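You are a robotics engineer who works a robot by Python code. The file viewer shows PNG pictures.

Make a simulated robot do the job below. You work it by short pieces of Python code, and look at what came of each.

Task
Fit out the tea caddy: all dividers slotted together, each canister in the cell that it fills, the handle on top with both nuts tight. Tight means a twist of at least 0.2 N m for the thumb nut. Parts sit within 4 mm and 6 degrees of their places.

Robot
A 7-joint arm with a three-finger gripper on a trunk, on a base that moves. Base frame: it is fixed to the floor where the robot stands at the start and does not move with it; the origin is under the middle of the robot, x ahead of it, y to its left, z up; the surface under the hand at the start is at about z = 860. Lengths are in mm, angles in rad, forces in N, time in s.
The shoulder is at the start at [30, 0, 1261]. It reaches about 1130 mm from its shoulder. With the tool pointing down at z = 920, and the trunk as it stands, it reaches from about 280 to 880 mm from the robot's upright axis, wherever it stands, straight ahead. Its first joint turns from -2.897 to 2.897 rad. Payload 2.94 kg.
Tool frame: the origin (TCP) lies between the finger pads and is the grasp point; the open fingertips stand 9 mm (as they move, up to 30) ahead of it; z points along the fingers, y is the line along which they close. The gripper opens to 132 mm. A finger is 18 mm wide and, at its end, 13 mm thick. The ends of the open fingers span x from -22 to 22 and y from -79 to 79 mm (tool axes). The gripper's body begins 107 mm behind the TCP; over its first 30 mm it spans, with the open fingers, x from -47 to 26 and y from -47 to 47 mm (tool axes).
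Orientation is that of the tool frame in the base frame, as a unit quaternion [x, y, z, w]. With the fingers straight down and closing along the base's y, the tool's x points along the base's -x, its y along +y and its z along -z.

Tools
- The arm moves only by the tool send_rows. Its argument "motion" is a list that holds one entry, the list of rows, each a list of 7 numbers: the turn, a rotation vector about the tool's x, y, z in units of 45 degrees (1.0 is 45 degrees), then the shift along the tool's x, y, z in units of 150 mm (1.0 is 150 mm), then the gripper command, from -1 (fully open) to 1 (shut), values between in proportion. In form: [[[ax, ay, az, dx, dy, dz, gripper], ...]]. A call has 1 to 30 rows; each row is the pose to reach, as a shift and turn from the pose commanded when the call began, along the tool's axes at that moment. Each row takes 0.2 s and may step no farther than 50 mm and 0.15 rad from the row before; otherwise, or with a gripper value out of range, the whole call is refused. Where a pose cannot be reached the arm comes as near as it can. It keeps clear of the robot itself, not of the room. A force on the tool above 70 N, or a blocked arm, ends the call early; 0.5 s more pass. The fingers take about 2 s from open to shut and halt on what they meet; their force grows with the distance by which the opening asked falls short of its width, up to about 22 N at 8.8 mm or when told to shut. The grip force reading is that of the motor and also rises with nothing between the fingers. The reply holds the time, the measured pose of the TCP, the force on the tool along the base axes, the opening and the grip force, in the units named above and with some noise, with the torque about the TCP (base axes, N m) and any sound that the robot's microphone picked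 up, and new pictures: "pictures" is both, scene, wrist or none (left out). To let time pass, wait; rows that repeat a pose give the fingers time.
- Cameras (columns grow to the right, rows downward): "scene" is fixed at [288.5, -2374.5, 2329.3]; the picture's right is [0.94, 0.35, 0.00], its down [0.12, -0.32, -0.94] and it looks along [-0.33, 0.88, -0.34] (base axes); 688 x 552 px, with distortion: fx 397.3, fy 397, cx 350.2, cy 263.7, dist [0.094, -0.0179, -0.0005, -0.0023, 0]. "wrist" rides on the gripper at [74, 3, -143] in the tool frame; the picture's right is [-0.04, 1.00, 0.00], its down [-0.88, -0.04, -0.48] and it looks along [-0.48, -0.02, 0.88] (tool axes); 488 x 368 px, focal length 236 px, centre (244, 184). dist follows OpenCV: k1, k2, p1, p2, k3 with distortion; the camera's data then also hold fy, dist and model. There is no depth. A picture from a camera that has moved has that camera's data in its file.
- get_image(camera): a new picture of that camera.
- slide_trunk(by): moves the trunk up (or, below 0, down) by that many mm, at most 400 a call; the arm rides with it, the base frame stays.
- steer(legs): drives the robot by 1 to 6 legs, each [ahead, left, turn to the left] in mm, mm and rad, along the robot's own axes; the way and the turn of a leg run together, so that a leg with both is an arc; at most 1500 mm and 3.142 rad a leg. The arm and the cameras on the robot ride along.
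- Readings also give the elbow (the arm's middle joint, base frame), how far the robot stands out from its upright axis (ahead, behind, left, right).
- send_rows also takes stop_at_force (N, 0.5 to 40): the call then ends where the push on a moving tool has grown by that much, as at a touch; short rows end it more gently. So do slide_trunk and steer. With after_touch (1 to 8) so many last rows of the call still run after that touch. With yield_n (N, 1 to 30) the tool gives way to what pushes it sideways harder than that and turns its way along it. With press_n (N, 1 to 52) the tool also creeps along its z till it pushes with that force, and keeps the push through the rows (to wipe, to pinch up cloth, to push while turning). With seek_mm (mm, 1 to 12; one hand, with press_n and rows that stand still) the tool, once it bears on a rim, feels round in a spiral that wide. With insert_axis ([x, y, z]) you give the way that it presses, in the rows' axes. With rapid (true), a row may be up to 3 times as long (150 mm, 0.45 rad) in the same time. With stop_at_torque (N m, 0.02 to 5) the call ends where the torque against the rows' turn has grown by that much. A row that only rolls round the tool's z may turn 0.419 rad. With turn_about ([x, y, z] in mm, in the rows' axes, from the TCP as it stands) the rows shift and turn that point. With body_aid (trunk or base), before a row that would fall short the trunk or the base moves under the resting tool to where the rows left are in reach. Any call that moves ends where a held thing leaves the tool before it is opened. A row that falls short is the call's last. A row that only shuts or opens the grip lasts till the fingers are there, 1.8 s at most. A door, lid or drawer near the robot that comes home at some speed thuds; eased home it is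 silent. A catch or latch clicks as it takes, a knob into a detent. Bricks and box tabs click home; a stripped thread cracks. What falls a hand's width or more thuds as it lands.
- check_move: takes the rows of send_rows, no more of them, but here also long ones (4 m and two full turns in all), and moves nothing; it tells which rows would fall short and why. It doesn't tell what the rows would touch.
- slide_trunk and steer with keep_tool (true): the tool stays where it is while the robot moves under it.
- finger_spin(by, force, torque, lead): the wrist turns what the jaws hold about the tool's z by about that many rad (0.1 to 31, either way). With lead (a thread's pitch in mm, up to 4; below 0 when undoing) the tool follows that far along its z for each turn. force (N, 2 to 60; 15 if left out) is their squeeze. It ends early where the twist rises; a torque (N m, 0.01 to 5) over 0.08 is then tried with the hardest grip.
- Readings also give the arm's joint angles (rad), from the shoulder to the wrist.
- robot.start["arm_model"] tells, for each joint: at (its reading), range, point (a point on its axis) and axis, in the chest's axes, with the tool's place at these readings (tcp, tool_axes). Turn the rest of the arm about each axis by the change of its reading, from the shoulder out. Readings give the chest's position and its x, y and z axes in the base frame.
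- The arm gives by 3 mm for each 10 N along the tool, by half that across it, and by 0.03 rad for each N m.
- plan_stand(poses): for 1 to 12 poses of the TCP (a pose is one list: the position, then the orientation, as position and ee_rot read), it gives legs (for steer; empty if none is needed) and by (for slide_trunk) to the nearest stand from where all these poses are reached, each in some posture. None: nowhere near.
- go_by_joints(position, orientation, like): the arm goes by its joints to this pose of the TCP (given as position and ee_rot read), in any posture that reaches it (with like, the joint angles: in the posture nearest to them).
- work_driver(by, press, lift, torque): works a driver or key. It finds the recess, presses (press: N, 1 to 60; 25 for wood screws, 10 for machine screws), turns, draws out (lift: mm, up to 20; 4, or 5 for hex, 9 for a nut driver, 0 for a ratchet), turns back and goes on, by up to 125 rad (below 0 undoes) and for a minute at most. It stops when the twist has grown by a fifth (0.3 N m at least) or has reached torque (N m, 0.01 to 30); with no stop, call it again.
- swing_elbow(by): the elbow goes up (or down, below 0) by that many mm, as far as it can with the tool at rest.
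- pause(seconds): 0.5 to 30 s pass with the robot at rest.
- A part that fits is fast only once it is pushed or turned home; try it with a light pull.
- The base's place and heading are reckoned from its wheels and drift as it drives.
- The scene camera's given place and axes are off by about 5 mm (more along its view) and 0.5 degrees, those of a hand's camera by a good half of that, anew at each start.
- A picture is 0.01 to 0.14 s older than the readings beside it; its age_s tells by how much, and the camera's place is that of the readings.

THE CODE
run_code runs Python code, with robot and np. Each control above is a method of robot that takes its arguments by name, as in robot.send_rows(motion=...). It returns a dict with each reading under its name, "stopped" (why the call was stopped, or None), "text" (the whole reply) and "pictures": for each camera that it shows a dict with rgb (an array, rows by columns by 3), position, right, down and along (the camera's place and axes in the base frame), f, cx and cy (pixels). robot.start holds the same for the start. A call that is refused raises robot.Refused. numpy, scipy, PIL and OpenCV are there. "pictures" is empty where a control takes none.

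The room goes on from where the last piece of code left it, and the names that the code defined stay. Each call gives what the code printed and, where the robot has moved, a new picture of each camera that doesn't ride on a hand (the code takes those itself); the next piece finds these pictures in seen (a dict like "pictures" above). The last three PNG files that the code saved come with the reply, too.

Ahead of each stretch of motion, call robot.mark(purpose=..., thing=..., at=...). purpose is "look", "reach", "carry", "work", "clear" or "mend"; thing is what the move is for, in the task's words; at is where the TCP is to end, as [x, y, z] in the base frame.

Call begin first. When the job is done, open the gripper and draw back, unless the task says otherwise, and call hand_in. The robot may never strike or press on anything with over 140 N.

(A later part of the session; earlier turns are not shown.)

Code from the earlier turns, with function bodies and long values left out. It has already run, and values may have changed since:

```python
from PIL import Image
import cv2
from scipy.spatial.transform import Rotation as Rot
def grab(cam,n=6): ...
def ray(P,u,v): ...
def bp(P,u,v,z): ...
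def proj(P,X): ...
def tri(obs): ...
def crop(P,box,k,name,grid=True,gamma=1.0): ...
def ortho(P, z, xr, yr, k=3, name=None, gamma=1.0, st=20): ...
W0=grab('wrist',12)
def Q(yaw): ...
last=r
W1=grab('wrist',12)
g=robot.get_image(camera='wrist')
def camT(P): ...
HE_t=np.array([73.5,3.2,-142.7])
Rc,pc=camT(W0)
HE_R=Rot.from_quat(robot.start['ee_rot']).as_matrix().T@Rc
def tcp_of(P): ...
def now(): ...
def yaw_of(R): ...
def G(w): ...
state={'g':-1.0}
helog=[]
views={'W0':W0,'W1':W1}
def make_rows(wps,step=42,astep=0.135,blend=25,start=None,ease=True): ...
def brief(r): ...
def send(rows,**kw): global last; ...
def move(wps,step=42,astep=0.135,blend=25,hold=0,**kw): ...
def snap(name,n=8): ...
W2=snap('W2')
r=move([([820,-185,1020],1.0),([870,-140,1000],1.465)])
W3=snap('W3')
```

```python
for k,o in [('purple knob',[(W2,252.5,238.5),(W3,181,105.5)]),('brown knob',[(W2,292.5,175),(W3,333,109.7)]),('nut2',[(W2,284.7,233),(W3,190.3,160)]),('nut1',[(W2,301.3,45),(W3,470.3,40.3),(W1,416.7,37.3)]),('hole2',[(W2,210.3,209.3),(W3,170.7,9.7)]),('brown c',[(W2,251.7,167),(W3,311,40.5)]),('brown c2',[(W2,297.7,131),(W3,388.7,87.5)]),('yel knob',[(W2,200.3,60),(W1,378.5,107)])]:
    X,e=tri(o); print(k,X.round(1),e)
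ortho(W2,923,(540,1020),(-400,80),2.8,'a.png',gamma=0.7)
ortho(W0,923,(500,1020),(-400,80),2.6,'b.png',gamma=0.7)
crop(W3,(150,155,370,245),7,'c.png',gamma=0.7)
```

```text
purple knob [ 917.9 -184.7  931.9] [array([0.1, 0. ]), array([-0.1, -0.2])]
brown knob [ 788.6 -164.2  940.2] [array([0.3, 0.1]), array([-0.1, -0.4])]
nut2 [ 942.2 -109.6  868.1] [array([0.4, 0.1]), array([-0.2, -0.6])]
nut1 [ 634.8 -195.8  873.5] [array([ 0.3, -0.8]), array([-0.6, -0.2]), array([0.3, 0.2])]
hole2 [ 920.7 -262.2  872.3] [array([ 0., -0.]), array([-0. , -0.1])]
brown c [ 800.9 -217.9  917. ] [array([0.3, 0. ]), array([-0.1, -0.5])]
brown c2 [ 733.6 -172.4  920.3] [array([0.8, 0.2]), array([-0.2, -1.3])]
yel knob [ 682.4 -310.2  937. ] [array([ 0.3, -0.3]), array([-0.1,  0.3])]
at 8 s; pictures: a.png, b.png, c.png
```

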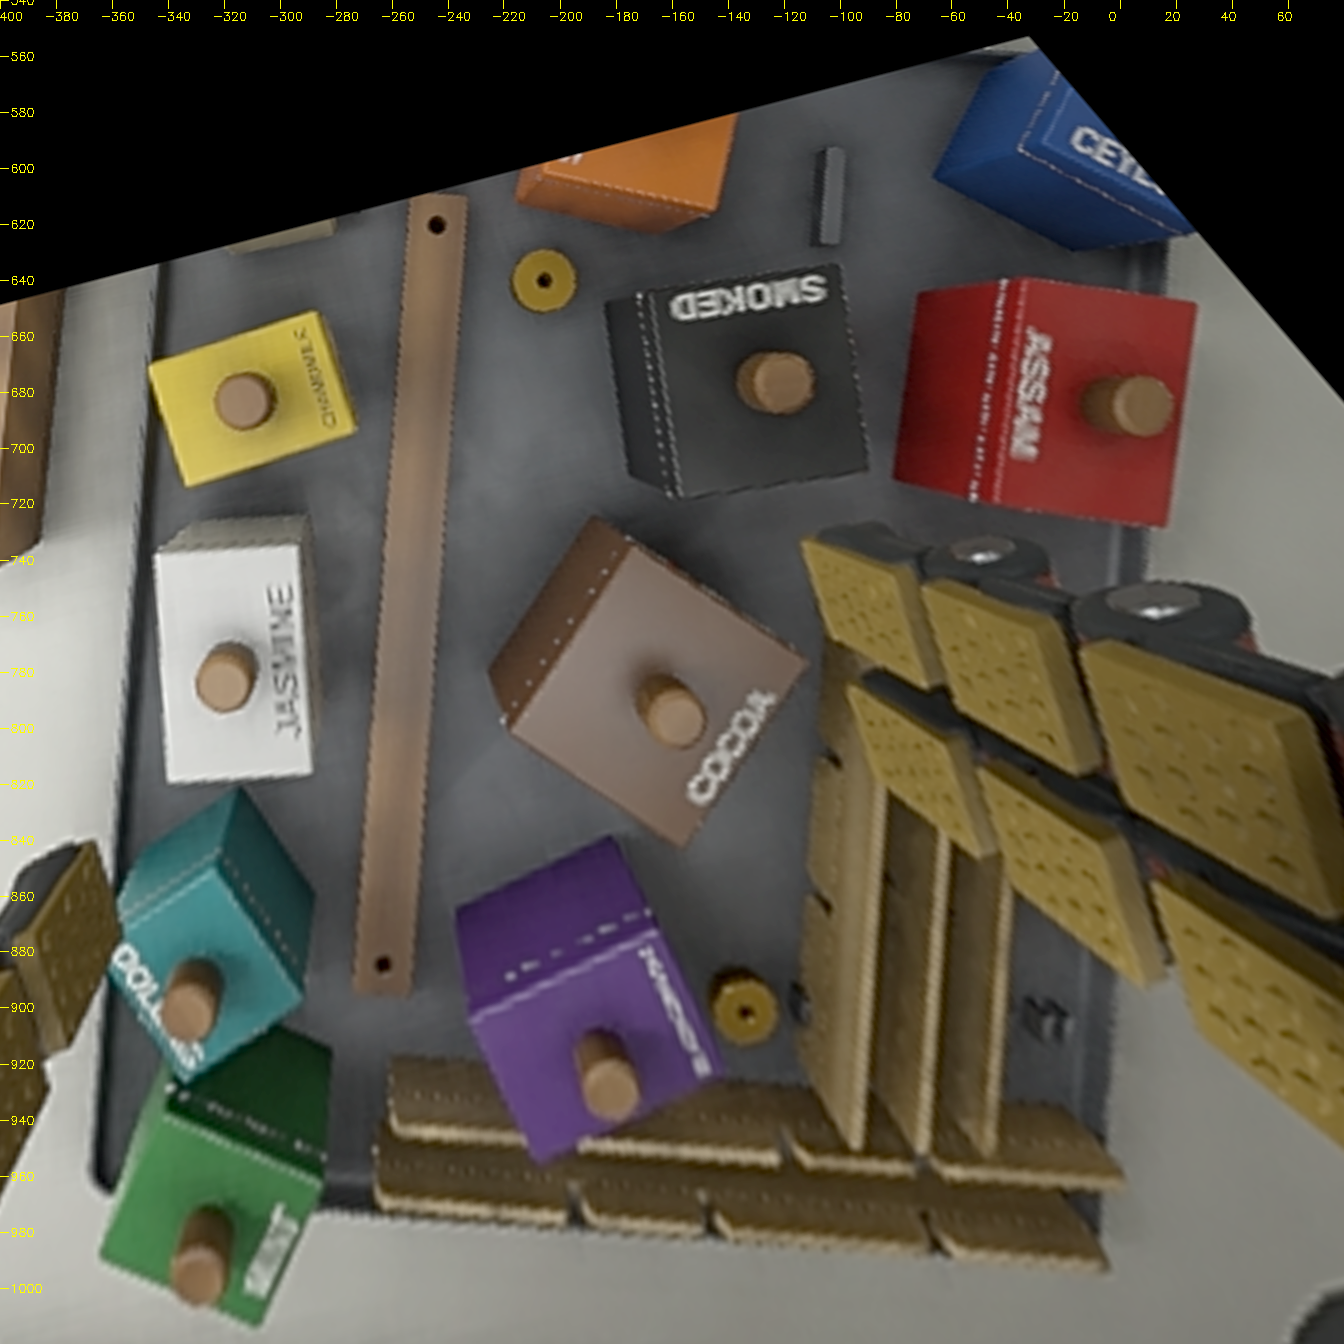

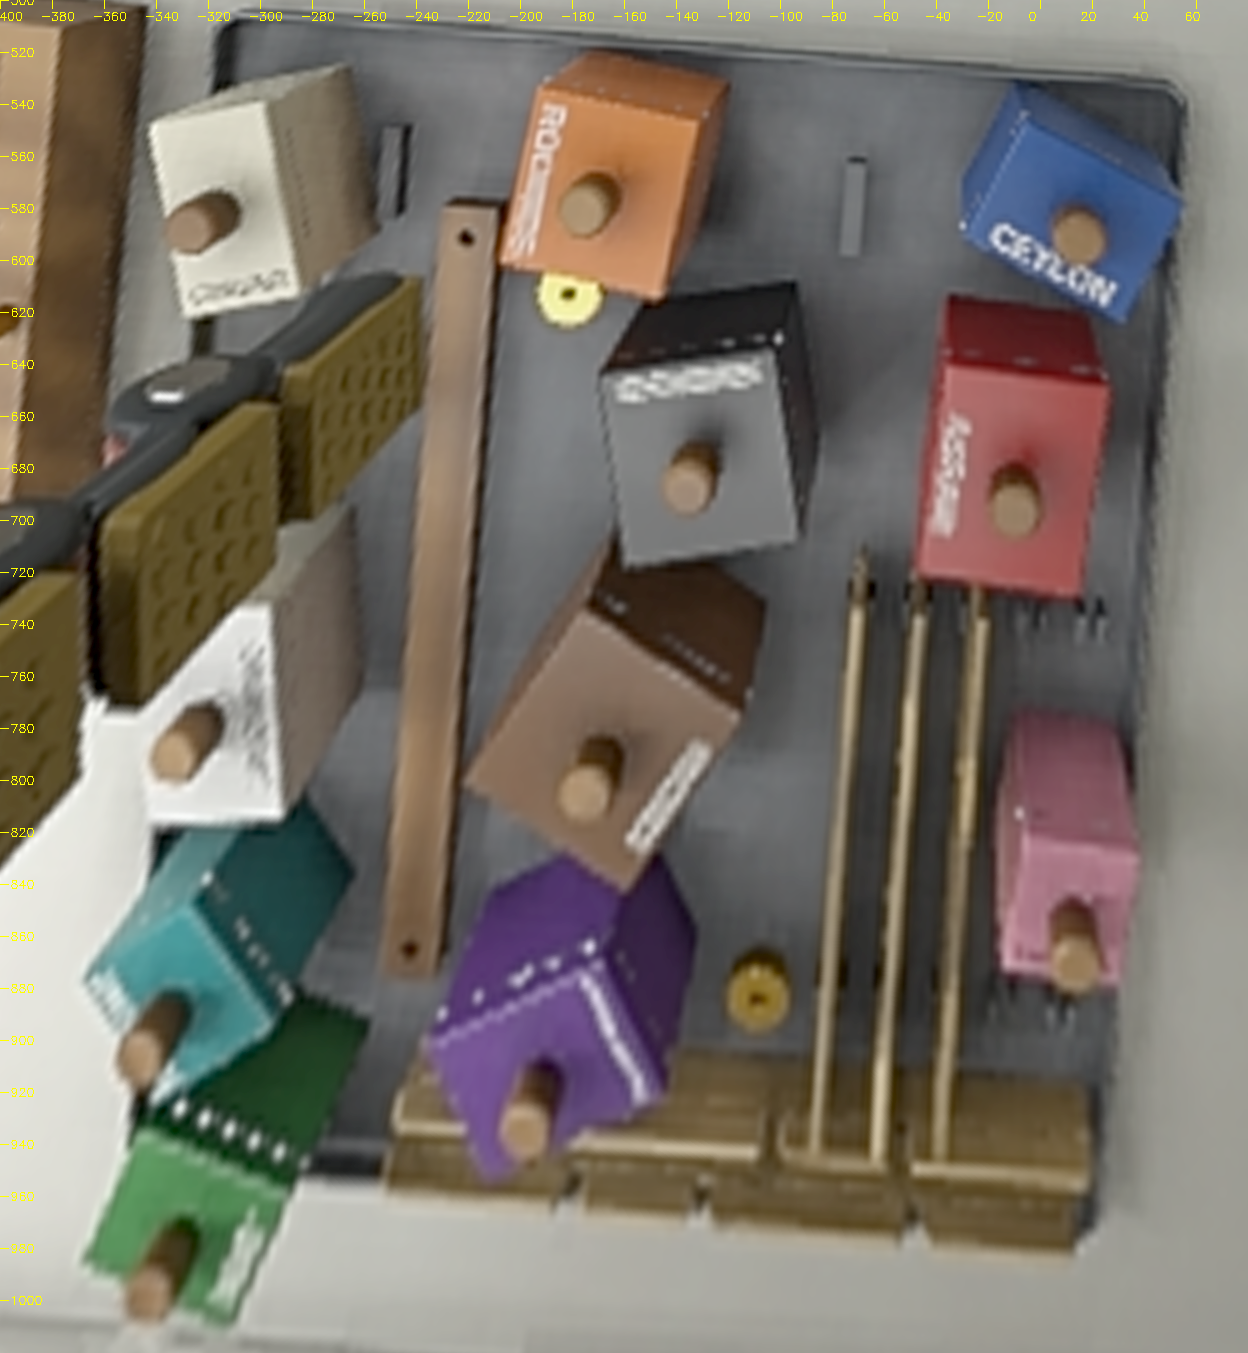

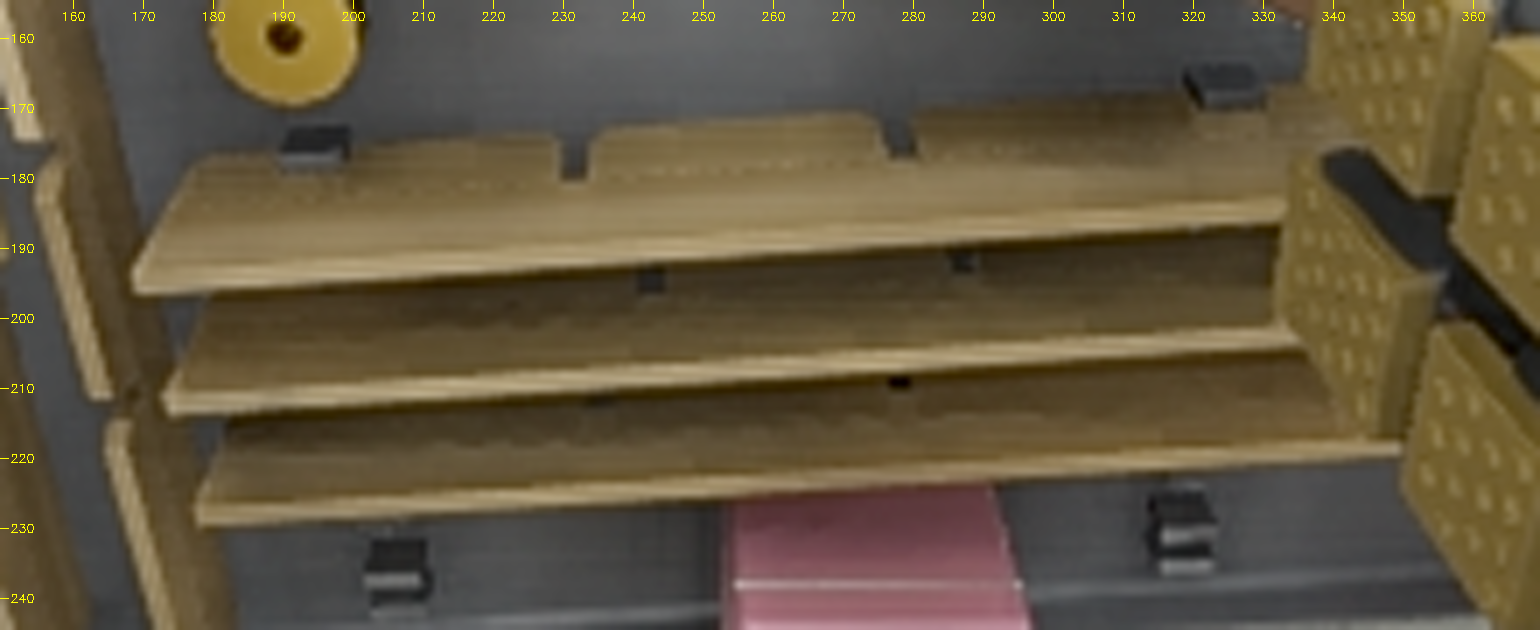

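```python
from scipy.optimize import least_squares
from scipy.ndimage import map_coordinates, gaussian_filter
# mask of the open hand
def polymask(polys):
    m=np.zeros((368,488),np.uint8)
    for p in polys: cv2.fillPoly(m,[np.array(p,np.int32)],1)
    return cv2.dilate(m,np.ones((7,7),np.uint8))
MOPEN=polymask([[(145,168),(151,190),(137,210),(131,216),(117,237),(109,246),(88,276),(80,277),(112,334),(60,345),(12,265),(20,250),(55,241),(62,215),(92,200),(94,187),(120,182),(128,171)],
 [(340,141),(362,142),(368,151),(395,156),(400,171),(432,176),(435,200),(480,203),(488,220),(488,368),(340,368),(350,300),(388,290),(370,255),(370,246),(350,220),(331,199),(333,178),(343,176),(336,166)],
 [(0,368),(50,340),(115,332),(128,316),(338,309),(350,318),(488,368)]])
masks={k:MOPEN for k in views}
par={}
def setp(**k): par.update({a:float(b) for a,b in k.items()})
setp(hrx=0,hry=0,hrz=0,htx=0,hty=0,htz=0,o_x=0,o_y=0,o_a=0,zlid=921,zknob=938,rknob=9)
def cam(name,q=None):
    q=q or par; P=views[name]
    Rc,pc=camT(P)
    Rt=Rc@HE_R.T
    pc=pc+Rt@np.array([q['htx'],q['hty'],q['htz']])
    Rc=Rt@Rot.from_rotvec([q['hrx'],q['hry'],q['hrz']]).as_matrix()@HE_R
    if name=='W0':
        Ro=Rot.from_euler('z',q['o_a']).as_matrix(); Rc=Ro@Rc; pc=Ro@pc+[q['o_x'],q['o_y'],0]
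    return dict(rgb=P['rgb'],position=pc,right=Rc[:,0],down=Rc[:,1],along=Rc[:,2],f=236.,cx=243.5,cy=183.5)
def seg(a,b,n,trim=0.1):
    a=np.array(a,float);b=np.array(b,float);t=np.linspace(trim,1-trim,n)[:,None]
    return a+(b-a)*t,np.tile((b-a)/np.linalg.norm(b-a),(n,1))
def cat(L): return np.concatenate([l[0] for l in L]),np.concatenate([l[1] for l in L])
def rect(x,y,a,l,w,z,n=12,trim=0.1):
    u=np.array([np.cos(a),np.sin(a),0]);v=np.array([-np.sin(a),np.cos(a),0]);c=np.array([x,y,z])
    C=[c+u*l/2*i+v*w/2*j for i,j in((1,1),(-1,1),(-1,-1),(1,-1))]
    return cat([seg(C[i],C[(i+1)%4],n,trim) for i in range(4)])
def circ(x,y,z,r,n=16):
    t=np.arange(n)*2*np.pi/n
    return np.stack([x+r*np.cos(t),y+r*np.sin(t),np.full(n,z)],1),np.stack([-np.sin(t),np.cos(t),0*t],1)
corn={'yellow':[(651,-286),(693,-273),(713,-334),(671,-347)],'white':[(735,-293),(816,-289),(819,-341),(738,-345)],'black':[(634,-101),(707,-90),(717,-157),(645,-167)],
'red':[(648,27),(728,17),(720,-45),(640,-35)],'brown':[(777,-112),(843,-157),(800,-219),(734,-174)],'purple':[(872,-166),(924,-142),(955,-207),(902,-231)],
'teal':[(847,-324),(897,-292),(927,-336),(877,-368)],'green':[(962,-286),(1013,-308),(989,-364),(938,-342)],
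'cream':[(539,-298),(614,-284),(622,-329),(547,-343)],'orange':[(546,-131),(615,-146),(601,-207),(532,-192)],'blue':[(548,-2),(579,52),(623,30),(592,-25)],'pink':[(829,36),(878,32),(874,-13),(825,-9)]}
for k,c in corn.items():
    c=np.array(c,float); m=c.mean(0); e1=(c[1]-c[0]+c[2]-c[3])/2; e2=(c[3]-c[0]+c[2]-c[1])/2
    if np.linalg.norm(e2)>np.linalg.norm(e1): e1,e2=e2,e1
    setp(**{k+'_x':m[0],k+'_y':m[1],k+'_a':np.arctan2(e1[1],e1[0]),k+'_l':np.linalg.norm(e1),k+'_w':np.linalg.norm(e2)})
feats={}
for k in corn:
    feats[k]=lambda q,k=k: rect(q[k+'_x'],q[k+'_y'],q[k+'_a'],q[k+'_l'],q[k+'_w'],q['zlid'])
    feats[k+'K']=lambda q,k=k: circ(q[k+'_x'],q[k+'_y'],q['zknob'],q['rknob'])
setp(c_x=616,c_y=-561,c_a=-0.102,c_il=209,c_iw=281,c_ol=233,c_ow=325,c_z=908)
feats['cin']=lambda q: rect(q['c_x'],q['c_y'],q['c_a'],q['c_il'],q['c_iw'],q['c_z'],30,0.03)
feats['cout']=lambda q: rect(q['c_x'],q['c_y'],q['c_a'],q['c_ol'],q['c_ow'],q['c_z'],30,0.03)
setp(n1_x=634.5,n1_y=-196,n2_x=940,n2_y=-109.6,n_z=872,n_r=13,n_h=3,h_x=765,h_y=-252,h_a=-0.066,h_l=330,h_w=22,h_z=873,h_d=305,h_r=3.2)
for k in('n1','n2'):
    feats[k]=lambda q,k=k: circ(q[k+'_x'],q[k+'_y'],q['n_z'],q['n_r'])
    feats[k+'h']=lambda q,k=k: circ(q[k+'_x'],q[k+'_y'],q['n_z'],q['n_h'],10)
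feats['handle']=lambda q: rect(q['h_x'],q['h_y'],q['h_a'],q['h_l'],q['h_w'],q['h_z'],14)
feats['hholes']=lambda q: cat([circ(q['h_x']+s*q['h_d']/2*np.cos(q['h_a']),q['h_y']+s*q['h_d']/2*np.sin(q['h_a']),q['h_z'],q['h_r'],10) for s in(-1,1)])
def edges(vn,fn,rng=3.0,q=None,thr=5):
    q=q or par; C=cam(vn,q); X,T=feats[fn](q)
    uv=proj(C,X); t=proj(C,X+T*0.5)-uv; t/=np.linalg.norm(t,axis=1)[:,None]+1e-9; n=np.stack([-t[:,1],t[:,0]],1)
    ok=(uv[:,0]>3)&(uv[:,0]<484)&(uv[:,1]>3)&(uv[:,1]<364)&((X-C['position'])@C['along']>20)
    idx=np.where(ok)[0]
    if len(idx)==0: return None
    idx=idx[masks[vn][uv[idx,1].round().astype(int),uv[idx,0].round().astype(int)]==0]
    if len(idx)==0: return None
    s=np.arange(-rng-1,rng+1.01,0.25); img=C['rgb'].astype(float)
    prof=0
    for dt in(-1,0,1):
        pts=uv[idx,None,:]+n[idx,None,:]*s[None,:,None]+t[idx,None,:]*dt*0.7
        prof=prof+np.stack([map_coordinates(img[...,c],[pts[...,1],pts[...,0]],order=1,mode='nearest') for c in range(3)],-1)/3
    g=np.linalg.norm(prof[:,4:]-prof[:,:-4],axis=2); sc=s[2:-2]
    g=gaussian_filter(g,(0,1.2))
    out=[]
    for j,i in enumerate(idx):
        gg=g[j]; pk=[m for m in range(1,len(sc)-1) if gg[m]>=gg[m-1] and gg[m]>gg[m+1] and gg[m]>thr]
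        if not pk: continue
        m=max(pk,key=lambda m: gg[m]*np.exp(-0.5*(sc[m]/(0.8*rng))**2))
        d=sc[m]+0.25*0.5*(gg[m-1]-gg[m+1])/(gg[m-1]-2*gg[m]+gg[m+1]-1e-9)
        out.append((i,*(uv[i]+n[i]*d),*n[i],min(1,gg[m]/25)))
    return np.array(out) if out else None
prior={'hrx':(0,.005),'hry':(0,.005),'hrz':(0,.005),'htx':(0,3),'hty':(0,3),'htz':(0,3),'o_x':(0,10),'o_y':(0,10),'o_a':(0,.02)}
def fit(pairs,free,rngs=(4,3,2,1.5),verbose=True,soft=None):
    for rng in rngs:
        obs=[(v,f,edges(v,f,rng)) for v,f in pairs]; obs=[o for o in obs if o[2] is not None]
        x0=np.array([par[k] for k in free]); sc=np.array([0.004 if (k.endswith('_a') or k.startswith('hr')) else 1. for k in free])
        def res(x,det=False):
            q=dict(par); q.update(zip(free,x0+x*sc)); cs={v:cam(v,q) for v in set(o[0] for o in obs)}; fs={f:feats[f](q)[0] for f in set(o[1] for o in obs)}
            R=[((proj(cs[v],fs[f][e[:,0].astype(int)])-e[:,1:3])*e[:,3:5]).sum(1)*e[:,5] for v,f,e in obs]
            if det: return R
            pr=[(q[k]-prior[k][0])/prior[k][1]*0.6 for k in free if k in prior]
            return np.concatenate(R+[pr,x*0.01])
        sol=least_squares(res,np.zeros(len(free)),loss='cauchy',f_scale=0.15*rng+0.1,max_nfev=15)
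        par.update(zip(free,map(float,x0+sol.x*sc)))
    R=res(sol.x,True); a=np.concatenate(R)
    if verbose: print('n',len(a),'median abs res px',np.median(np.abs(a)).round(3),'frac>0.7',(np.abs(a)>0.7).mean().round(2))
    return {(o[0],o[1]):r for o,r in zip(obs,R)}
def overlay(vn,fns,name,box=(0,0,488,368),k=3,gamma=0.8):
    C=cam(vn); x0,y0,x1,y1=box
    a=(255*(C['rgb'][y0:y1,x0:x1]/255.)**gamma).astype(np.uint8); a=cv2.resize(a,None,fx=k,fy=k,interpolation=cv2.INTER_CUBIC)
    for f in fns:
        X=feats[f](par)[0] if isinstance(f,str) else np.atleast_2d(f)
        for u,v in proj(C,X):
            if abs(u)<2000 and abs(v)<2000: cv2.circle(a,(int((u-x0+.5)*k),int((v-y0+.5)*k)),1,(0,255,0),-1)
    Image.fromarray(a).save(name)
vis={'W0':list(corn),'W1':['cream','yellow','white','brown'],'W2':['yellow','white','black','red','brown','purple','teal','green'],'W3':['purple','brown','black','pink']}
vis['W0'].remove('yellow')
pairs=[(v,k+s) for v in vis for k in vis[v] for s in('','K')]+[(v,f) for v in('W0','W1','W2') for f in('cin','cout')]+[(v,f) for v in views for f in('n1','n1h','n2','n2h','hholes') if not(v=='W1' and f[:2]=='n2')]
import time; t0=time.time()
R=fit(pairs,[k for k in par if k not in('h_l','h_w')],rngs=(5,3,2,1.5)); print(time.time()-t0)
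def show(pre): print({k:round(v,4 if abs(v)<4 else 1) for k,v in par.items() if any(k.startswith(p) for p in pre)})
show(['h','o_','z','r','c_','n'])
for k in corn: print(k,[round(par[k+s],3 if s=='_a' else 1) for s in('_x','_y','_a','_l','_w')])
overlay('W2',list(feats),'a.png'); overlay('W3',list(feats),'b.png'); overlay('W1',list(feats),'c.png')
```

```text
n 2196 median abs res px 0.153 frac>0.7 0.1
39.678797006607056
{'hrx': 0.0011, 'hry': -0.0027, 'hrz': 0.0013, 'htx': 2.0704, 'hty': 0.7052, 'htz': -0.004, 'o_x': -2.0344, 'o_y': -2.4802, 'o_a': 0.0073, 'zlid': 923.2, 'zknob': 942.1, 'rknob': 9.5, 'red_x': 683.4, 'red_y': -7.2, 'red_a': -0.1376, 'red_l': 82.1, 'red_w': 61.1, 'c_x': 614.4, 'c_y': -560.9, 'c_a': -0.0987, 'c_il': 211.0, 'c_iw': 283.0, 'c_ol': 234.5, 'c_ow': 327.3, 'c_z': 909.5, 'n1_x': 634.5, 'n1_y': -196.0, 'n2_x': 939.2, 'n2_y': -111.9, 'n_z': 874.7, 'n_r': 12.9, 'n_h': 3.097, 'h_x': 765.8, 'h_y': -251.5, 'h_a': -0.0745, 'h_l': 330.0, 'h_w': 22.0, 'h_z': 872.9, 'h_d': 309.0, 'h_r': 3.7764}
yellow [681.3, -310.0, -1.254, 63.3, 45.8]
white [776.3, -316.4, 0.06, 82.3, 51.4]
black [676.6, -128.1, 0.145, 71.7, 69.1]
red [683.4, -7.2, -0.138, 82.1, 61.1]
brown [788.1, -165.0, -0.588, 80.7, 73.6]
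purple [914.5, -188.4, -1.12, 70.1, 56.7]
teal [887.7, -328.6, 0.597, 58.2, 52.7]
green [975.8, -324.6, -1.987, 64.2, 58.5]
cream [580.7, -311.9, 0.194, 76.0, 45.7]
orange [573.3, -167.4, -0.209, 70.0, 63.3]
blue [582.4, 15.8, 1.089, 69.5, 48.3]
pink [848.7, 7.6, -0.153, 52.1, 44.3]
at 8 s; pictures: a.png, b.png, c.png
```

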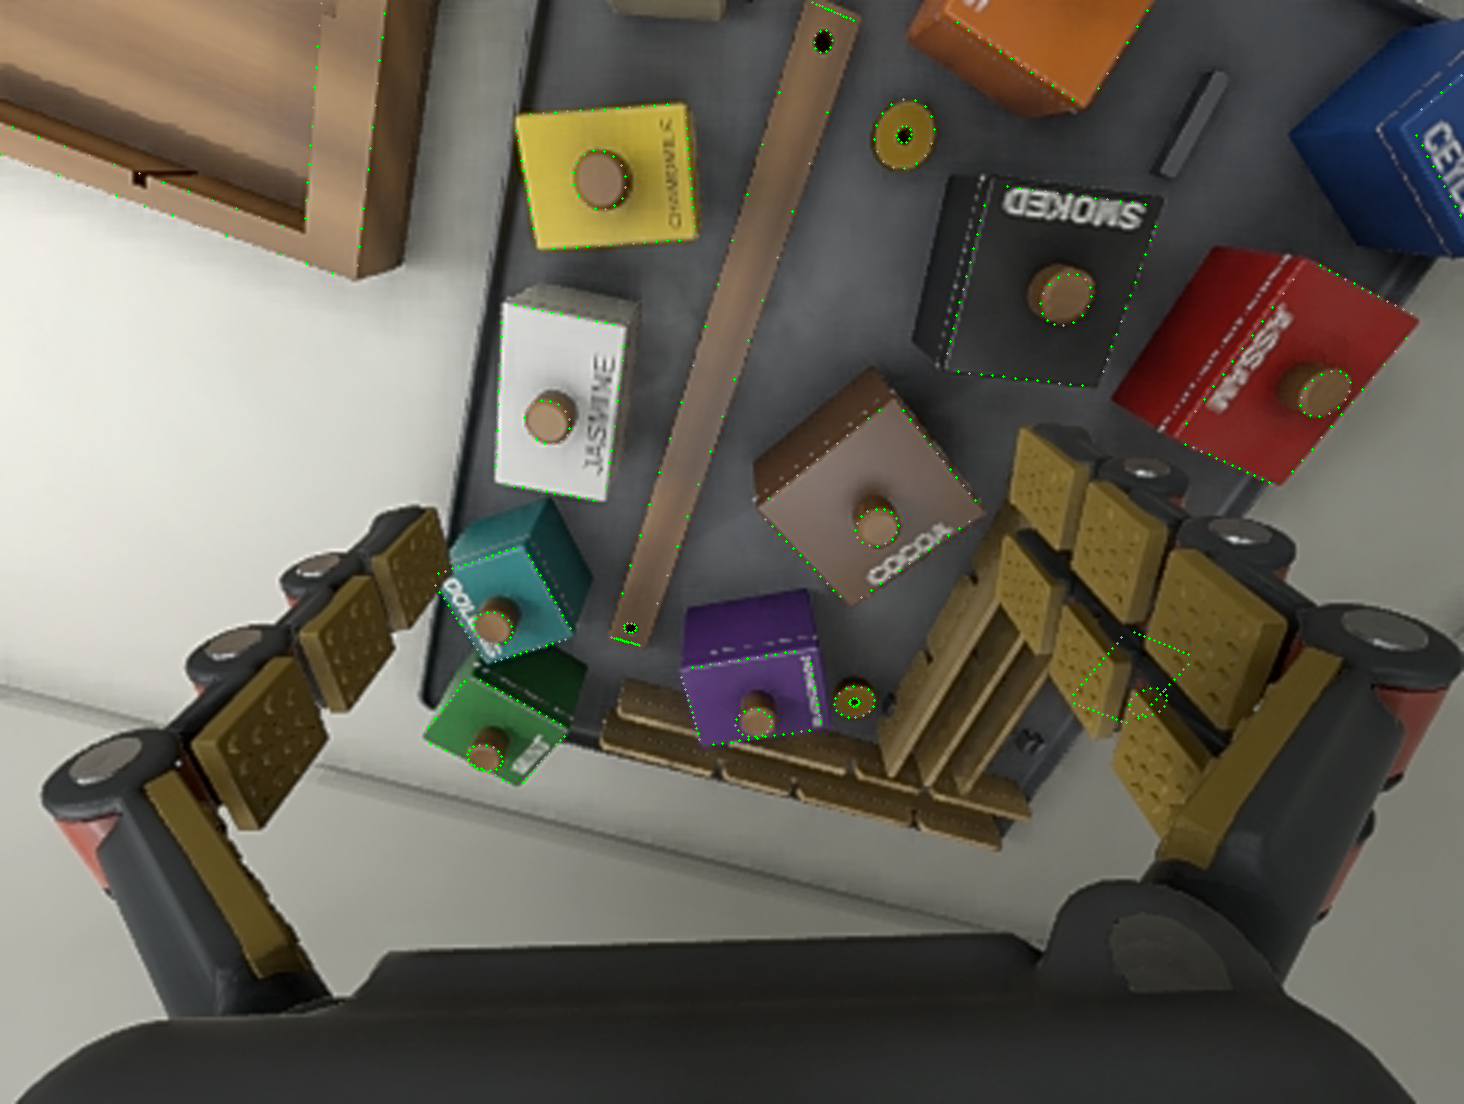

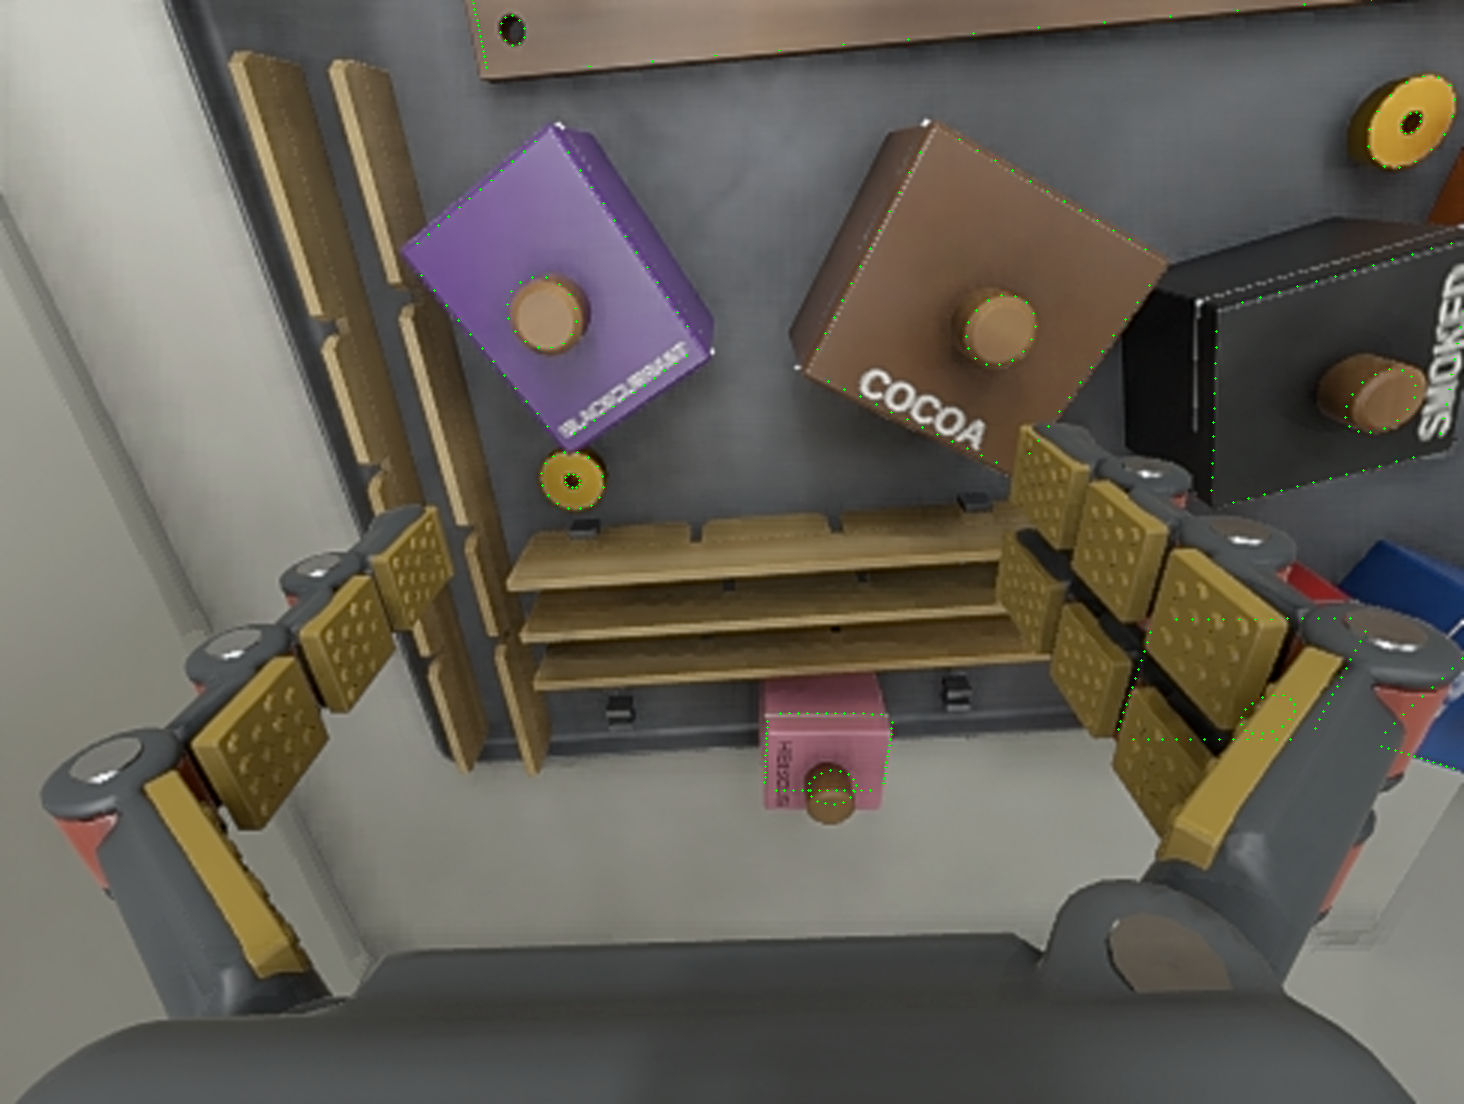

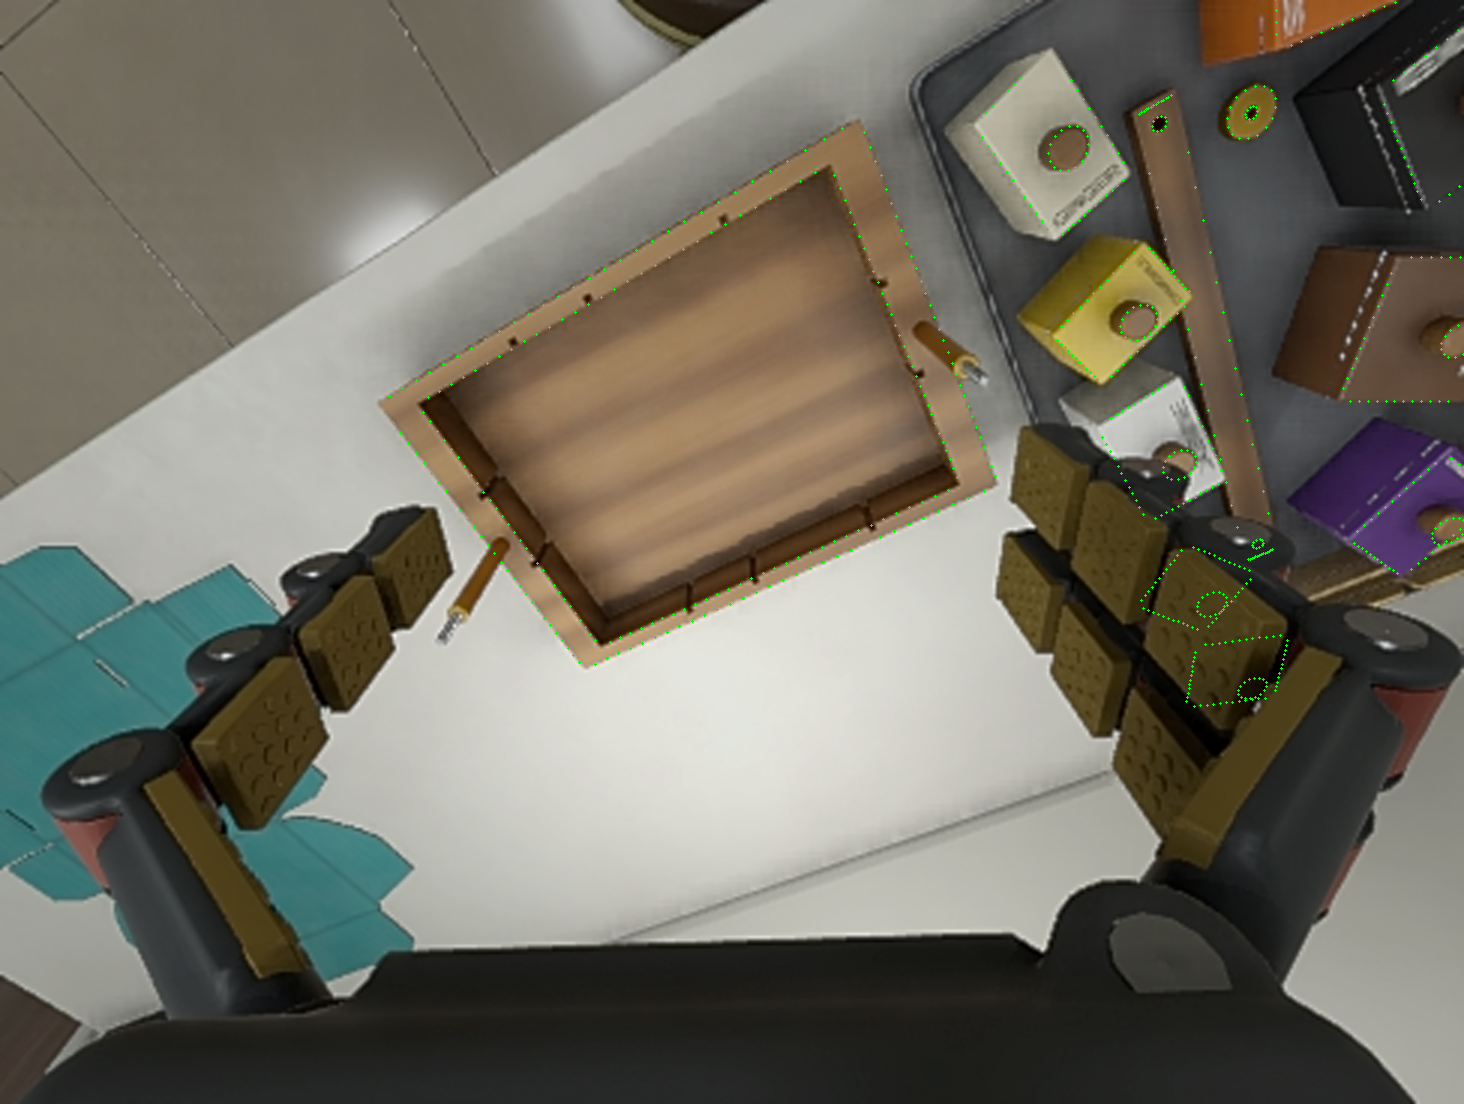

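```python
for k in corn:
    setp(**{k+'_z':923})
    feats[k]=lambda q,k=k: rect(q[k+'_x'],q[k+'_y'],q[k+'_a'],q[k+'_l'],q[k+'_w'],q[k+'_z'])
    feats[k+'K']=lambda q,k=k: circ(q[k+'_x'],q[k+'_y'],q[k+'_z']+q['kh'],q['rknob'])
setp(kh=19)
Cs={v:cam(v) for v in views}
kp={'pink':[('W0',271.7,262),('W3',276.7,268.3)],'purple':[('W0',190.3,282.5),('W2',252.5,238.5),('W3',181,105.5)],'black':[('W0',202.5,201),('W2',355,98),('W3',463,131)],
'blue':None,'teal':[('W0',132,276),('W2',164.3,207.7)],'green':[('W0',142,299),('W2',161.3,251.3)],'red':[('W0',261.8,202.7),('W2',441,131)],
'LNa':[('W3',112,22),('W2',206,237.5)],'LNb':[('W3',177.5,257),('W2',343,271.5)],'LFa':[('W3',78.5,20),('W2',200.5,248)],'LFb':[('W3',155.5,256.5),('W2',333,282.3)],
'S1':[('W3',169,195),('W2',297.5,258)],'S2':[('W3',173.3,212),('W2',308.5,261)],'S3':[('W3',178,228.3),('W2',320,264)]}
for k,o in kp.items():
    if o is None: continue
    X,e=tri([(Cs[v],u-.3,w-.3) for v,u,w in o]); print(k,X.round(1),e)
    if k in corn: setp(**{k+'_x':X[0],k+'_y':X[1],k+'_z':X[2]-19})
crop(W3,(60,0,200,140),9,'a.png',gamma=0.8)
crop(W2,(190,200,350,295),9,'b.png',gamma=0.8)
```

```text
pink [849.4  15.9 941.9] [array([0.4, 0.6]), array([ 0.5, -1.3])]
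purple [ 914.  -187.   938.8] [array([ 0.4, -0.3]), array([-0.7,  1. ]), array([ 1.4, -0.4])]
black [ 673.8 -128.8  940.4] [array([-0.3,  0.2]), array([ 0.1, -0.9]), array([-1.3,  1. ])]
teal [ 888.4 -329.8  937.3] [array([0. , 0.1]), array([-0. , -0.1])]
green [ 977.5 -326.3  937.3] [array([0.1, 0.2]), array([-0.1, -0.4])]
red [682.6  -7.7 940.6] [array([0.3, 0.5]), array([-0.3, -0.8])]
LNa [ 968.8 -258.4  894.4] [array([0.1, 0.2]), array([-0.1,  0. ])]
LNb [994.9  34.  886.9] [array([ 0.1, -0.6]), array([0.3, 0.3])]
LFa [ 997.7 -264.1  893.8] [array([0.4, 0.4]), array([-0.2,  0.1])]
LFb [1023.1   21.8  893.8] [array([ 0.1, -0.5]), array([0.2, 0.3])]
S1 [969.7 -79.9 899.9] [array([0.1, 0.4]), array([-0.2, -0.1])]
S2 [971.  -56.3 901.2] [array([-0. , -0.3]), array([0.2, 0.1])]
S3 [970.8 -32.8 904. ] [array([ 0. , -0.8]), array([0.4, 0.4])]
at 8 s; pictures: a.png, b.png
```

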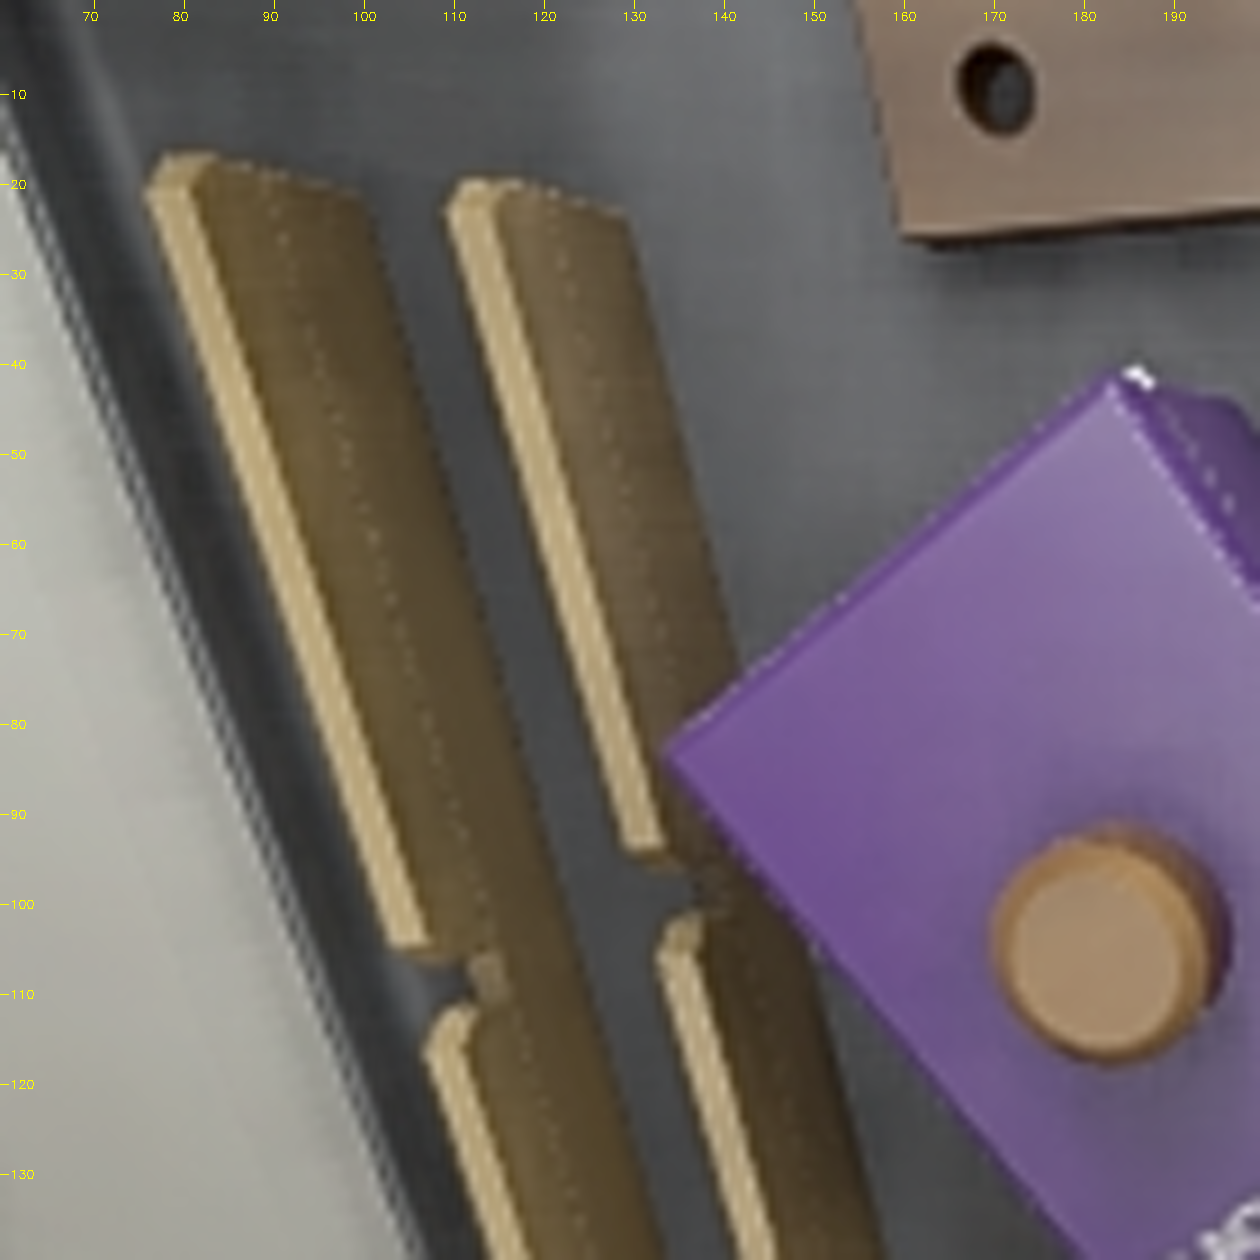

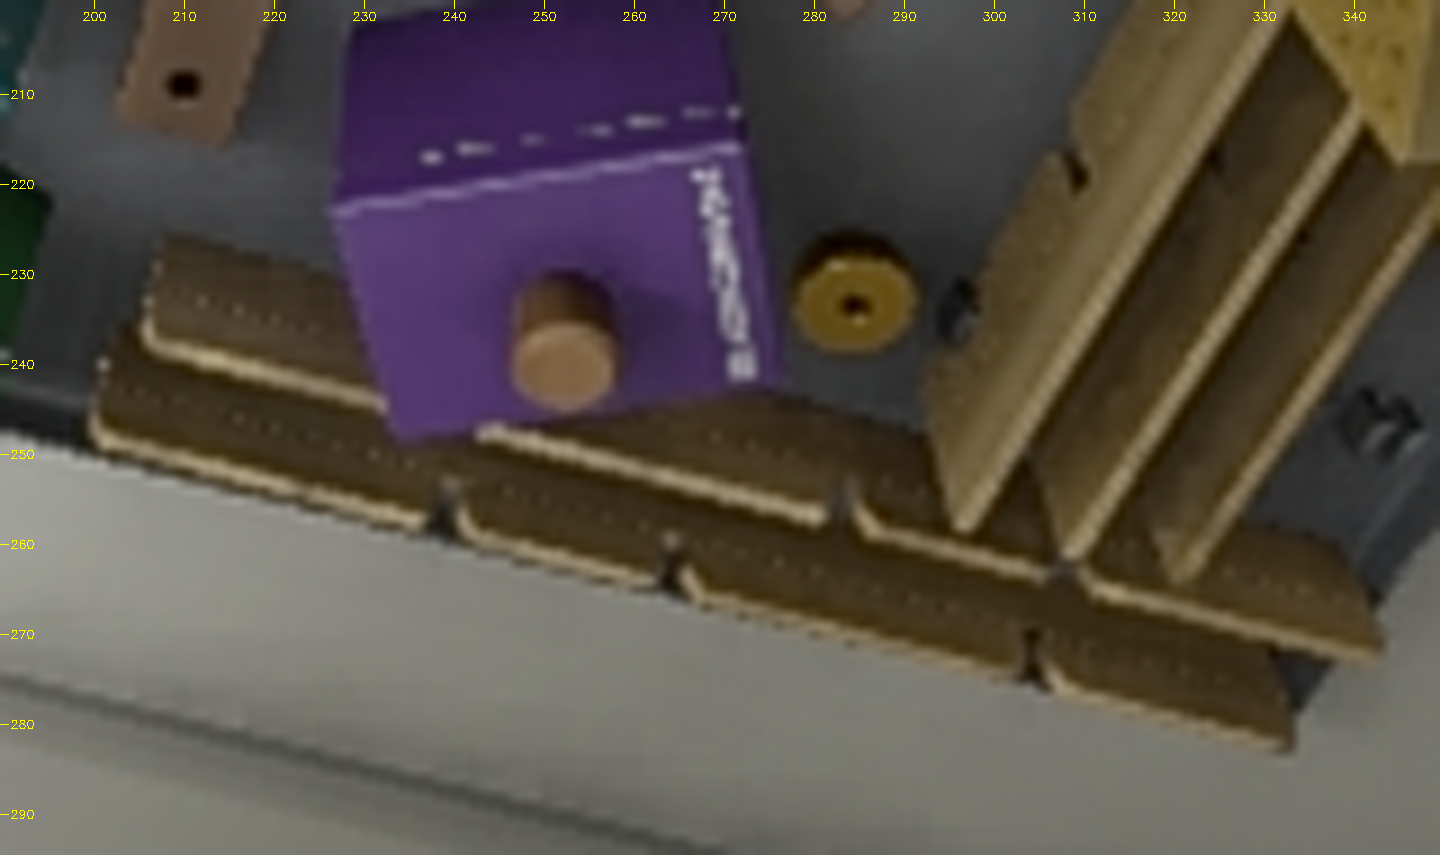

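```python
vrule={}
_edges=edges
def edges(vn,fn,rng=3.0,q=None,thr=5):
    e=_edges(vn,fn,rng,q,thr)
    if e is None or fn not in vrule: return e
    q=q or par; X,T=feats[fn](q); N=np.stack([T[:,1],-T[:,0],0*T[:,0]],1)  # outward for ccw curves
    d=cam(vn,q)['position']-X; facing=(N*d).sum(1)/np.abs(d[:,2])
    ok=vrule[fn](facing)[e[:,0].astype(int)]
    return e[ok] if ok.any() else None
setp(kh=17,rknob=10)
for k in corn:
    vrule[k+'K']=lambda f:f<0.0
    feats[k+'K']=lambda q,k=k: circ(q[k+'_x'],q[k+'_y'],q[k+'_z']+q['kh'],q['rknob'],24)
    feats[k+'B']=lambda q,k=k: circ(q[k+'_x'],q[k+'_y'],q[k+'_z'],q['rknob'],24); vrule[k+'B']=lambda f:f>0.08
for k in('n1','n2'): vrule[k]=lambda f:f<0.05
setp(LN_x=980,LN_y=-114.5,LN_a=1.47,LF_x=1010.5,LF_y=-121,LF_a=1.47,L_l=287,L_z=894,d_t=4,S_z=900,S_l=219)
for k,y in(('S1',-72),('S2',-48),('S3',-24)): setp(**{k+'_x':861,k+'_y':y,k+'_a':-0.085})
def longs(x,y,a,l,t,z,n=30):
    X,T=rect(x,y,a,l,t,z,n,0.04); m=np.r_[0:n,2*n:3*n]; return X[m],T[m]
def ends(x,y,a,l,t,z):
    X,T=rect(x,y,a,l,t,z,3,0.3); m=np.r_[3:6,9:12]; return X[m],T[m]
for k in('LN','LF'):
    feats[k]=lambda q,k=k: longs(q[k+'_x'],q[k+'_y'],q[k+'_a'],q['L_l'],q['d_t'],q['L_z'])
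for k in('S1','S2','S3'):
    feats[k]=lambda q,k=k: longs(q[k+'_x'],q[k+'_y'],q[k+'_a'],q['S_l'],q['d_t'],q['S_z'])
    feats[k+'e']=lambda q,k=k: ends(q[k+'_x'],q[k+'_y'],q[k+'_a'],q['S_l'],q['d_t'],q['S_z'])
def P_(*names): return [k for k in par if any(k.startswith(n) for n in names)]
overlay('W3',['LN','LF','S1','S2','S3'],'c.png',(60,0,380,280),4)
for k in ('pink','purple','black','teal','green','red'):
    fit([(v,k+s) for v in vis if k in vis[v] for s in('','K','B')],P_(k+'_'),rngs=(4,3,2),verbose=False)
pairs=[(v,k+s) for v in vis for k in vis[v] for s in('','K','B')]+[(v,f) for v in('W0','W1','W2') for f in('cin','cout')]+[(v,f) for v in views for f in('n1','n1h','n2','n2h','hholes','handle') if not(v=='W1' and f[:2]=='n2')]
HE=['hrx','hry','hrz','htx','hty','htz']
R=fit(pairs,HE+P_('o_','kh','rknob','c_','n','h_',*[k+'_' for k in corn]),rngs=(2.5,1.5))
show(['h','o_','kh','rk','c_','n'])
for k in corn: print(k,[round(par[k+s],3 if s=='_a' else 1) for s in('_x','_y','_a','_l','_w','_z')])
overlay('W2',list(feats),'a.png'); overlay('W3',list(feats),'b.png')
```

```text
n 2492 median abs res px 0.157 frac>0.7 0.11
{'hrx': 0.0017, 'hry': -0.0021, 'hrz': 0.0031, 'htx': 2.4374, 'hty': 0.7504, 'htz': 0.0156, 'o_x': -1.3939, 'o_y': -2.1689, 'o_a': 0.0075, 'rknob': 8.1, 'c_x': 613.5, 'c_y': -560.9, 'c_a': -0.1006, 'c_il': 210.8, 'c_iw': 282.8, 'c_ol': 234.3, 'c_ow': 327.1, 'c_z': 909.7, 'n1_x': 634.4, 'n1_y': -196.1, 'n2_x': 939.6, 'n2_y': -112.5, 'n_z': 874.4, 'n_r': 12.8, 'n_h': 3.1159, 'h_x': 765.4, 'h_y': -251.8, 'h_a': -0.0753, 'h_l': 335.3, 'h_w': 23.5, 'h_z': 872.9, 'h_d': 309.3, 'h_r': 3.6731, 'kh': 21.1}
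yellow [680.8, -310.4, -1.256, 63.2, 45.7, 923.6]
white [775.6, -316.9, 0.058, 82.2, 51.4, 923.5]
black [676.5, -128.5, 0.147, 72.4, 69.1, 923.5]
red [683.5, -6.9, -0.144, 82.1, 59.4, 923.3]
brown [787.9, -165.4, -0.589, 80.9, 73.3, 922.8]
purple [915.0, -188.8, -1.122, 70.4, 57.1, 921.8]
teal [887.7, -329.5, 0.596, 58.4, 52.9, 922.6]
green [976.5, -325.7, -1.988, 64.4, 58.7, 921.9]
cream [580.2, -312.0, 0.192, 76.0, 45.7, 923.5]
orange [564.6, -160.0, -0.211, 66.0, 59.8, 946.7]
blue [583.6, 16.2, 1.086, 70.2, 48.6, 920.7]
pink [850.8, 16.4, -0.155, 51.9, 46.5, 924.3]
at 8 s; pictures: c.png, a.png, b.png
```

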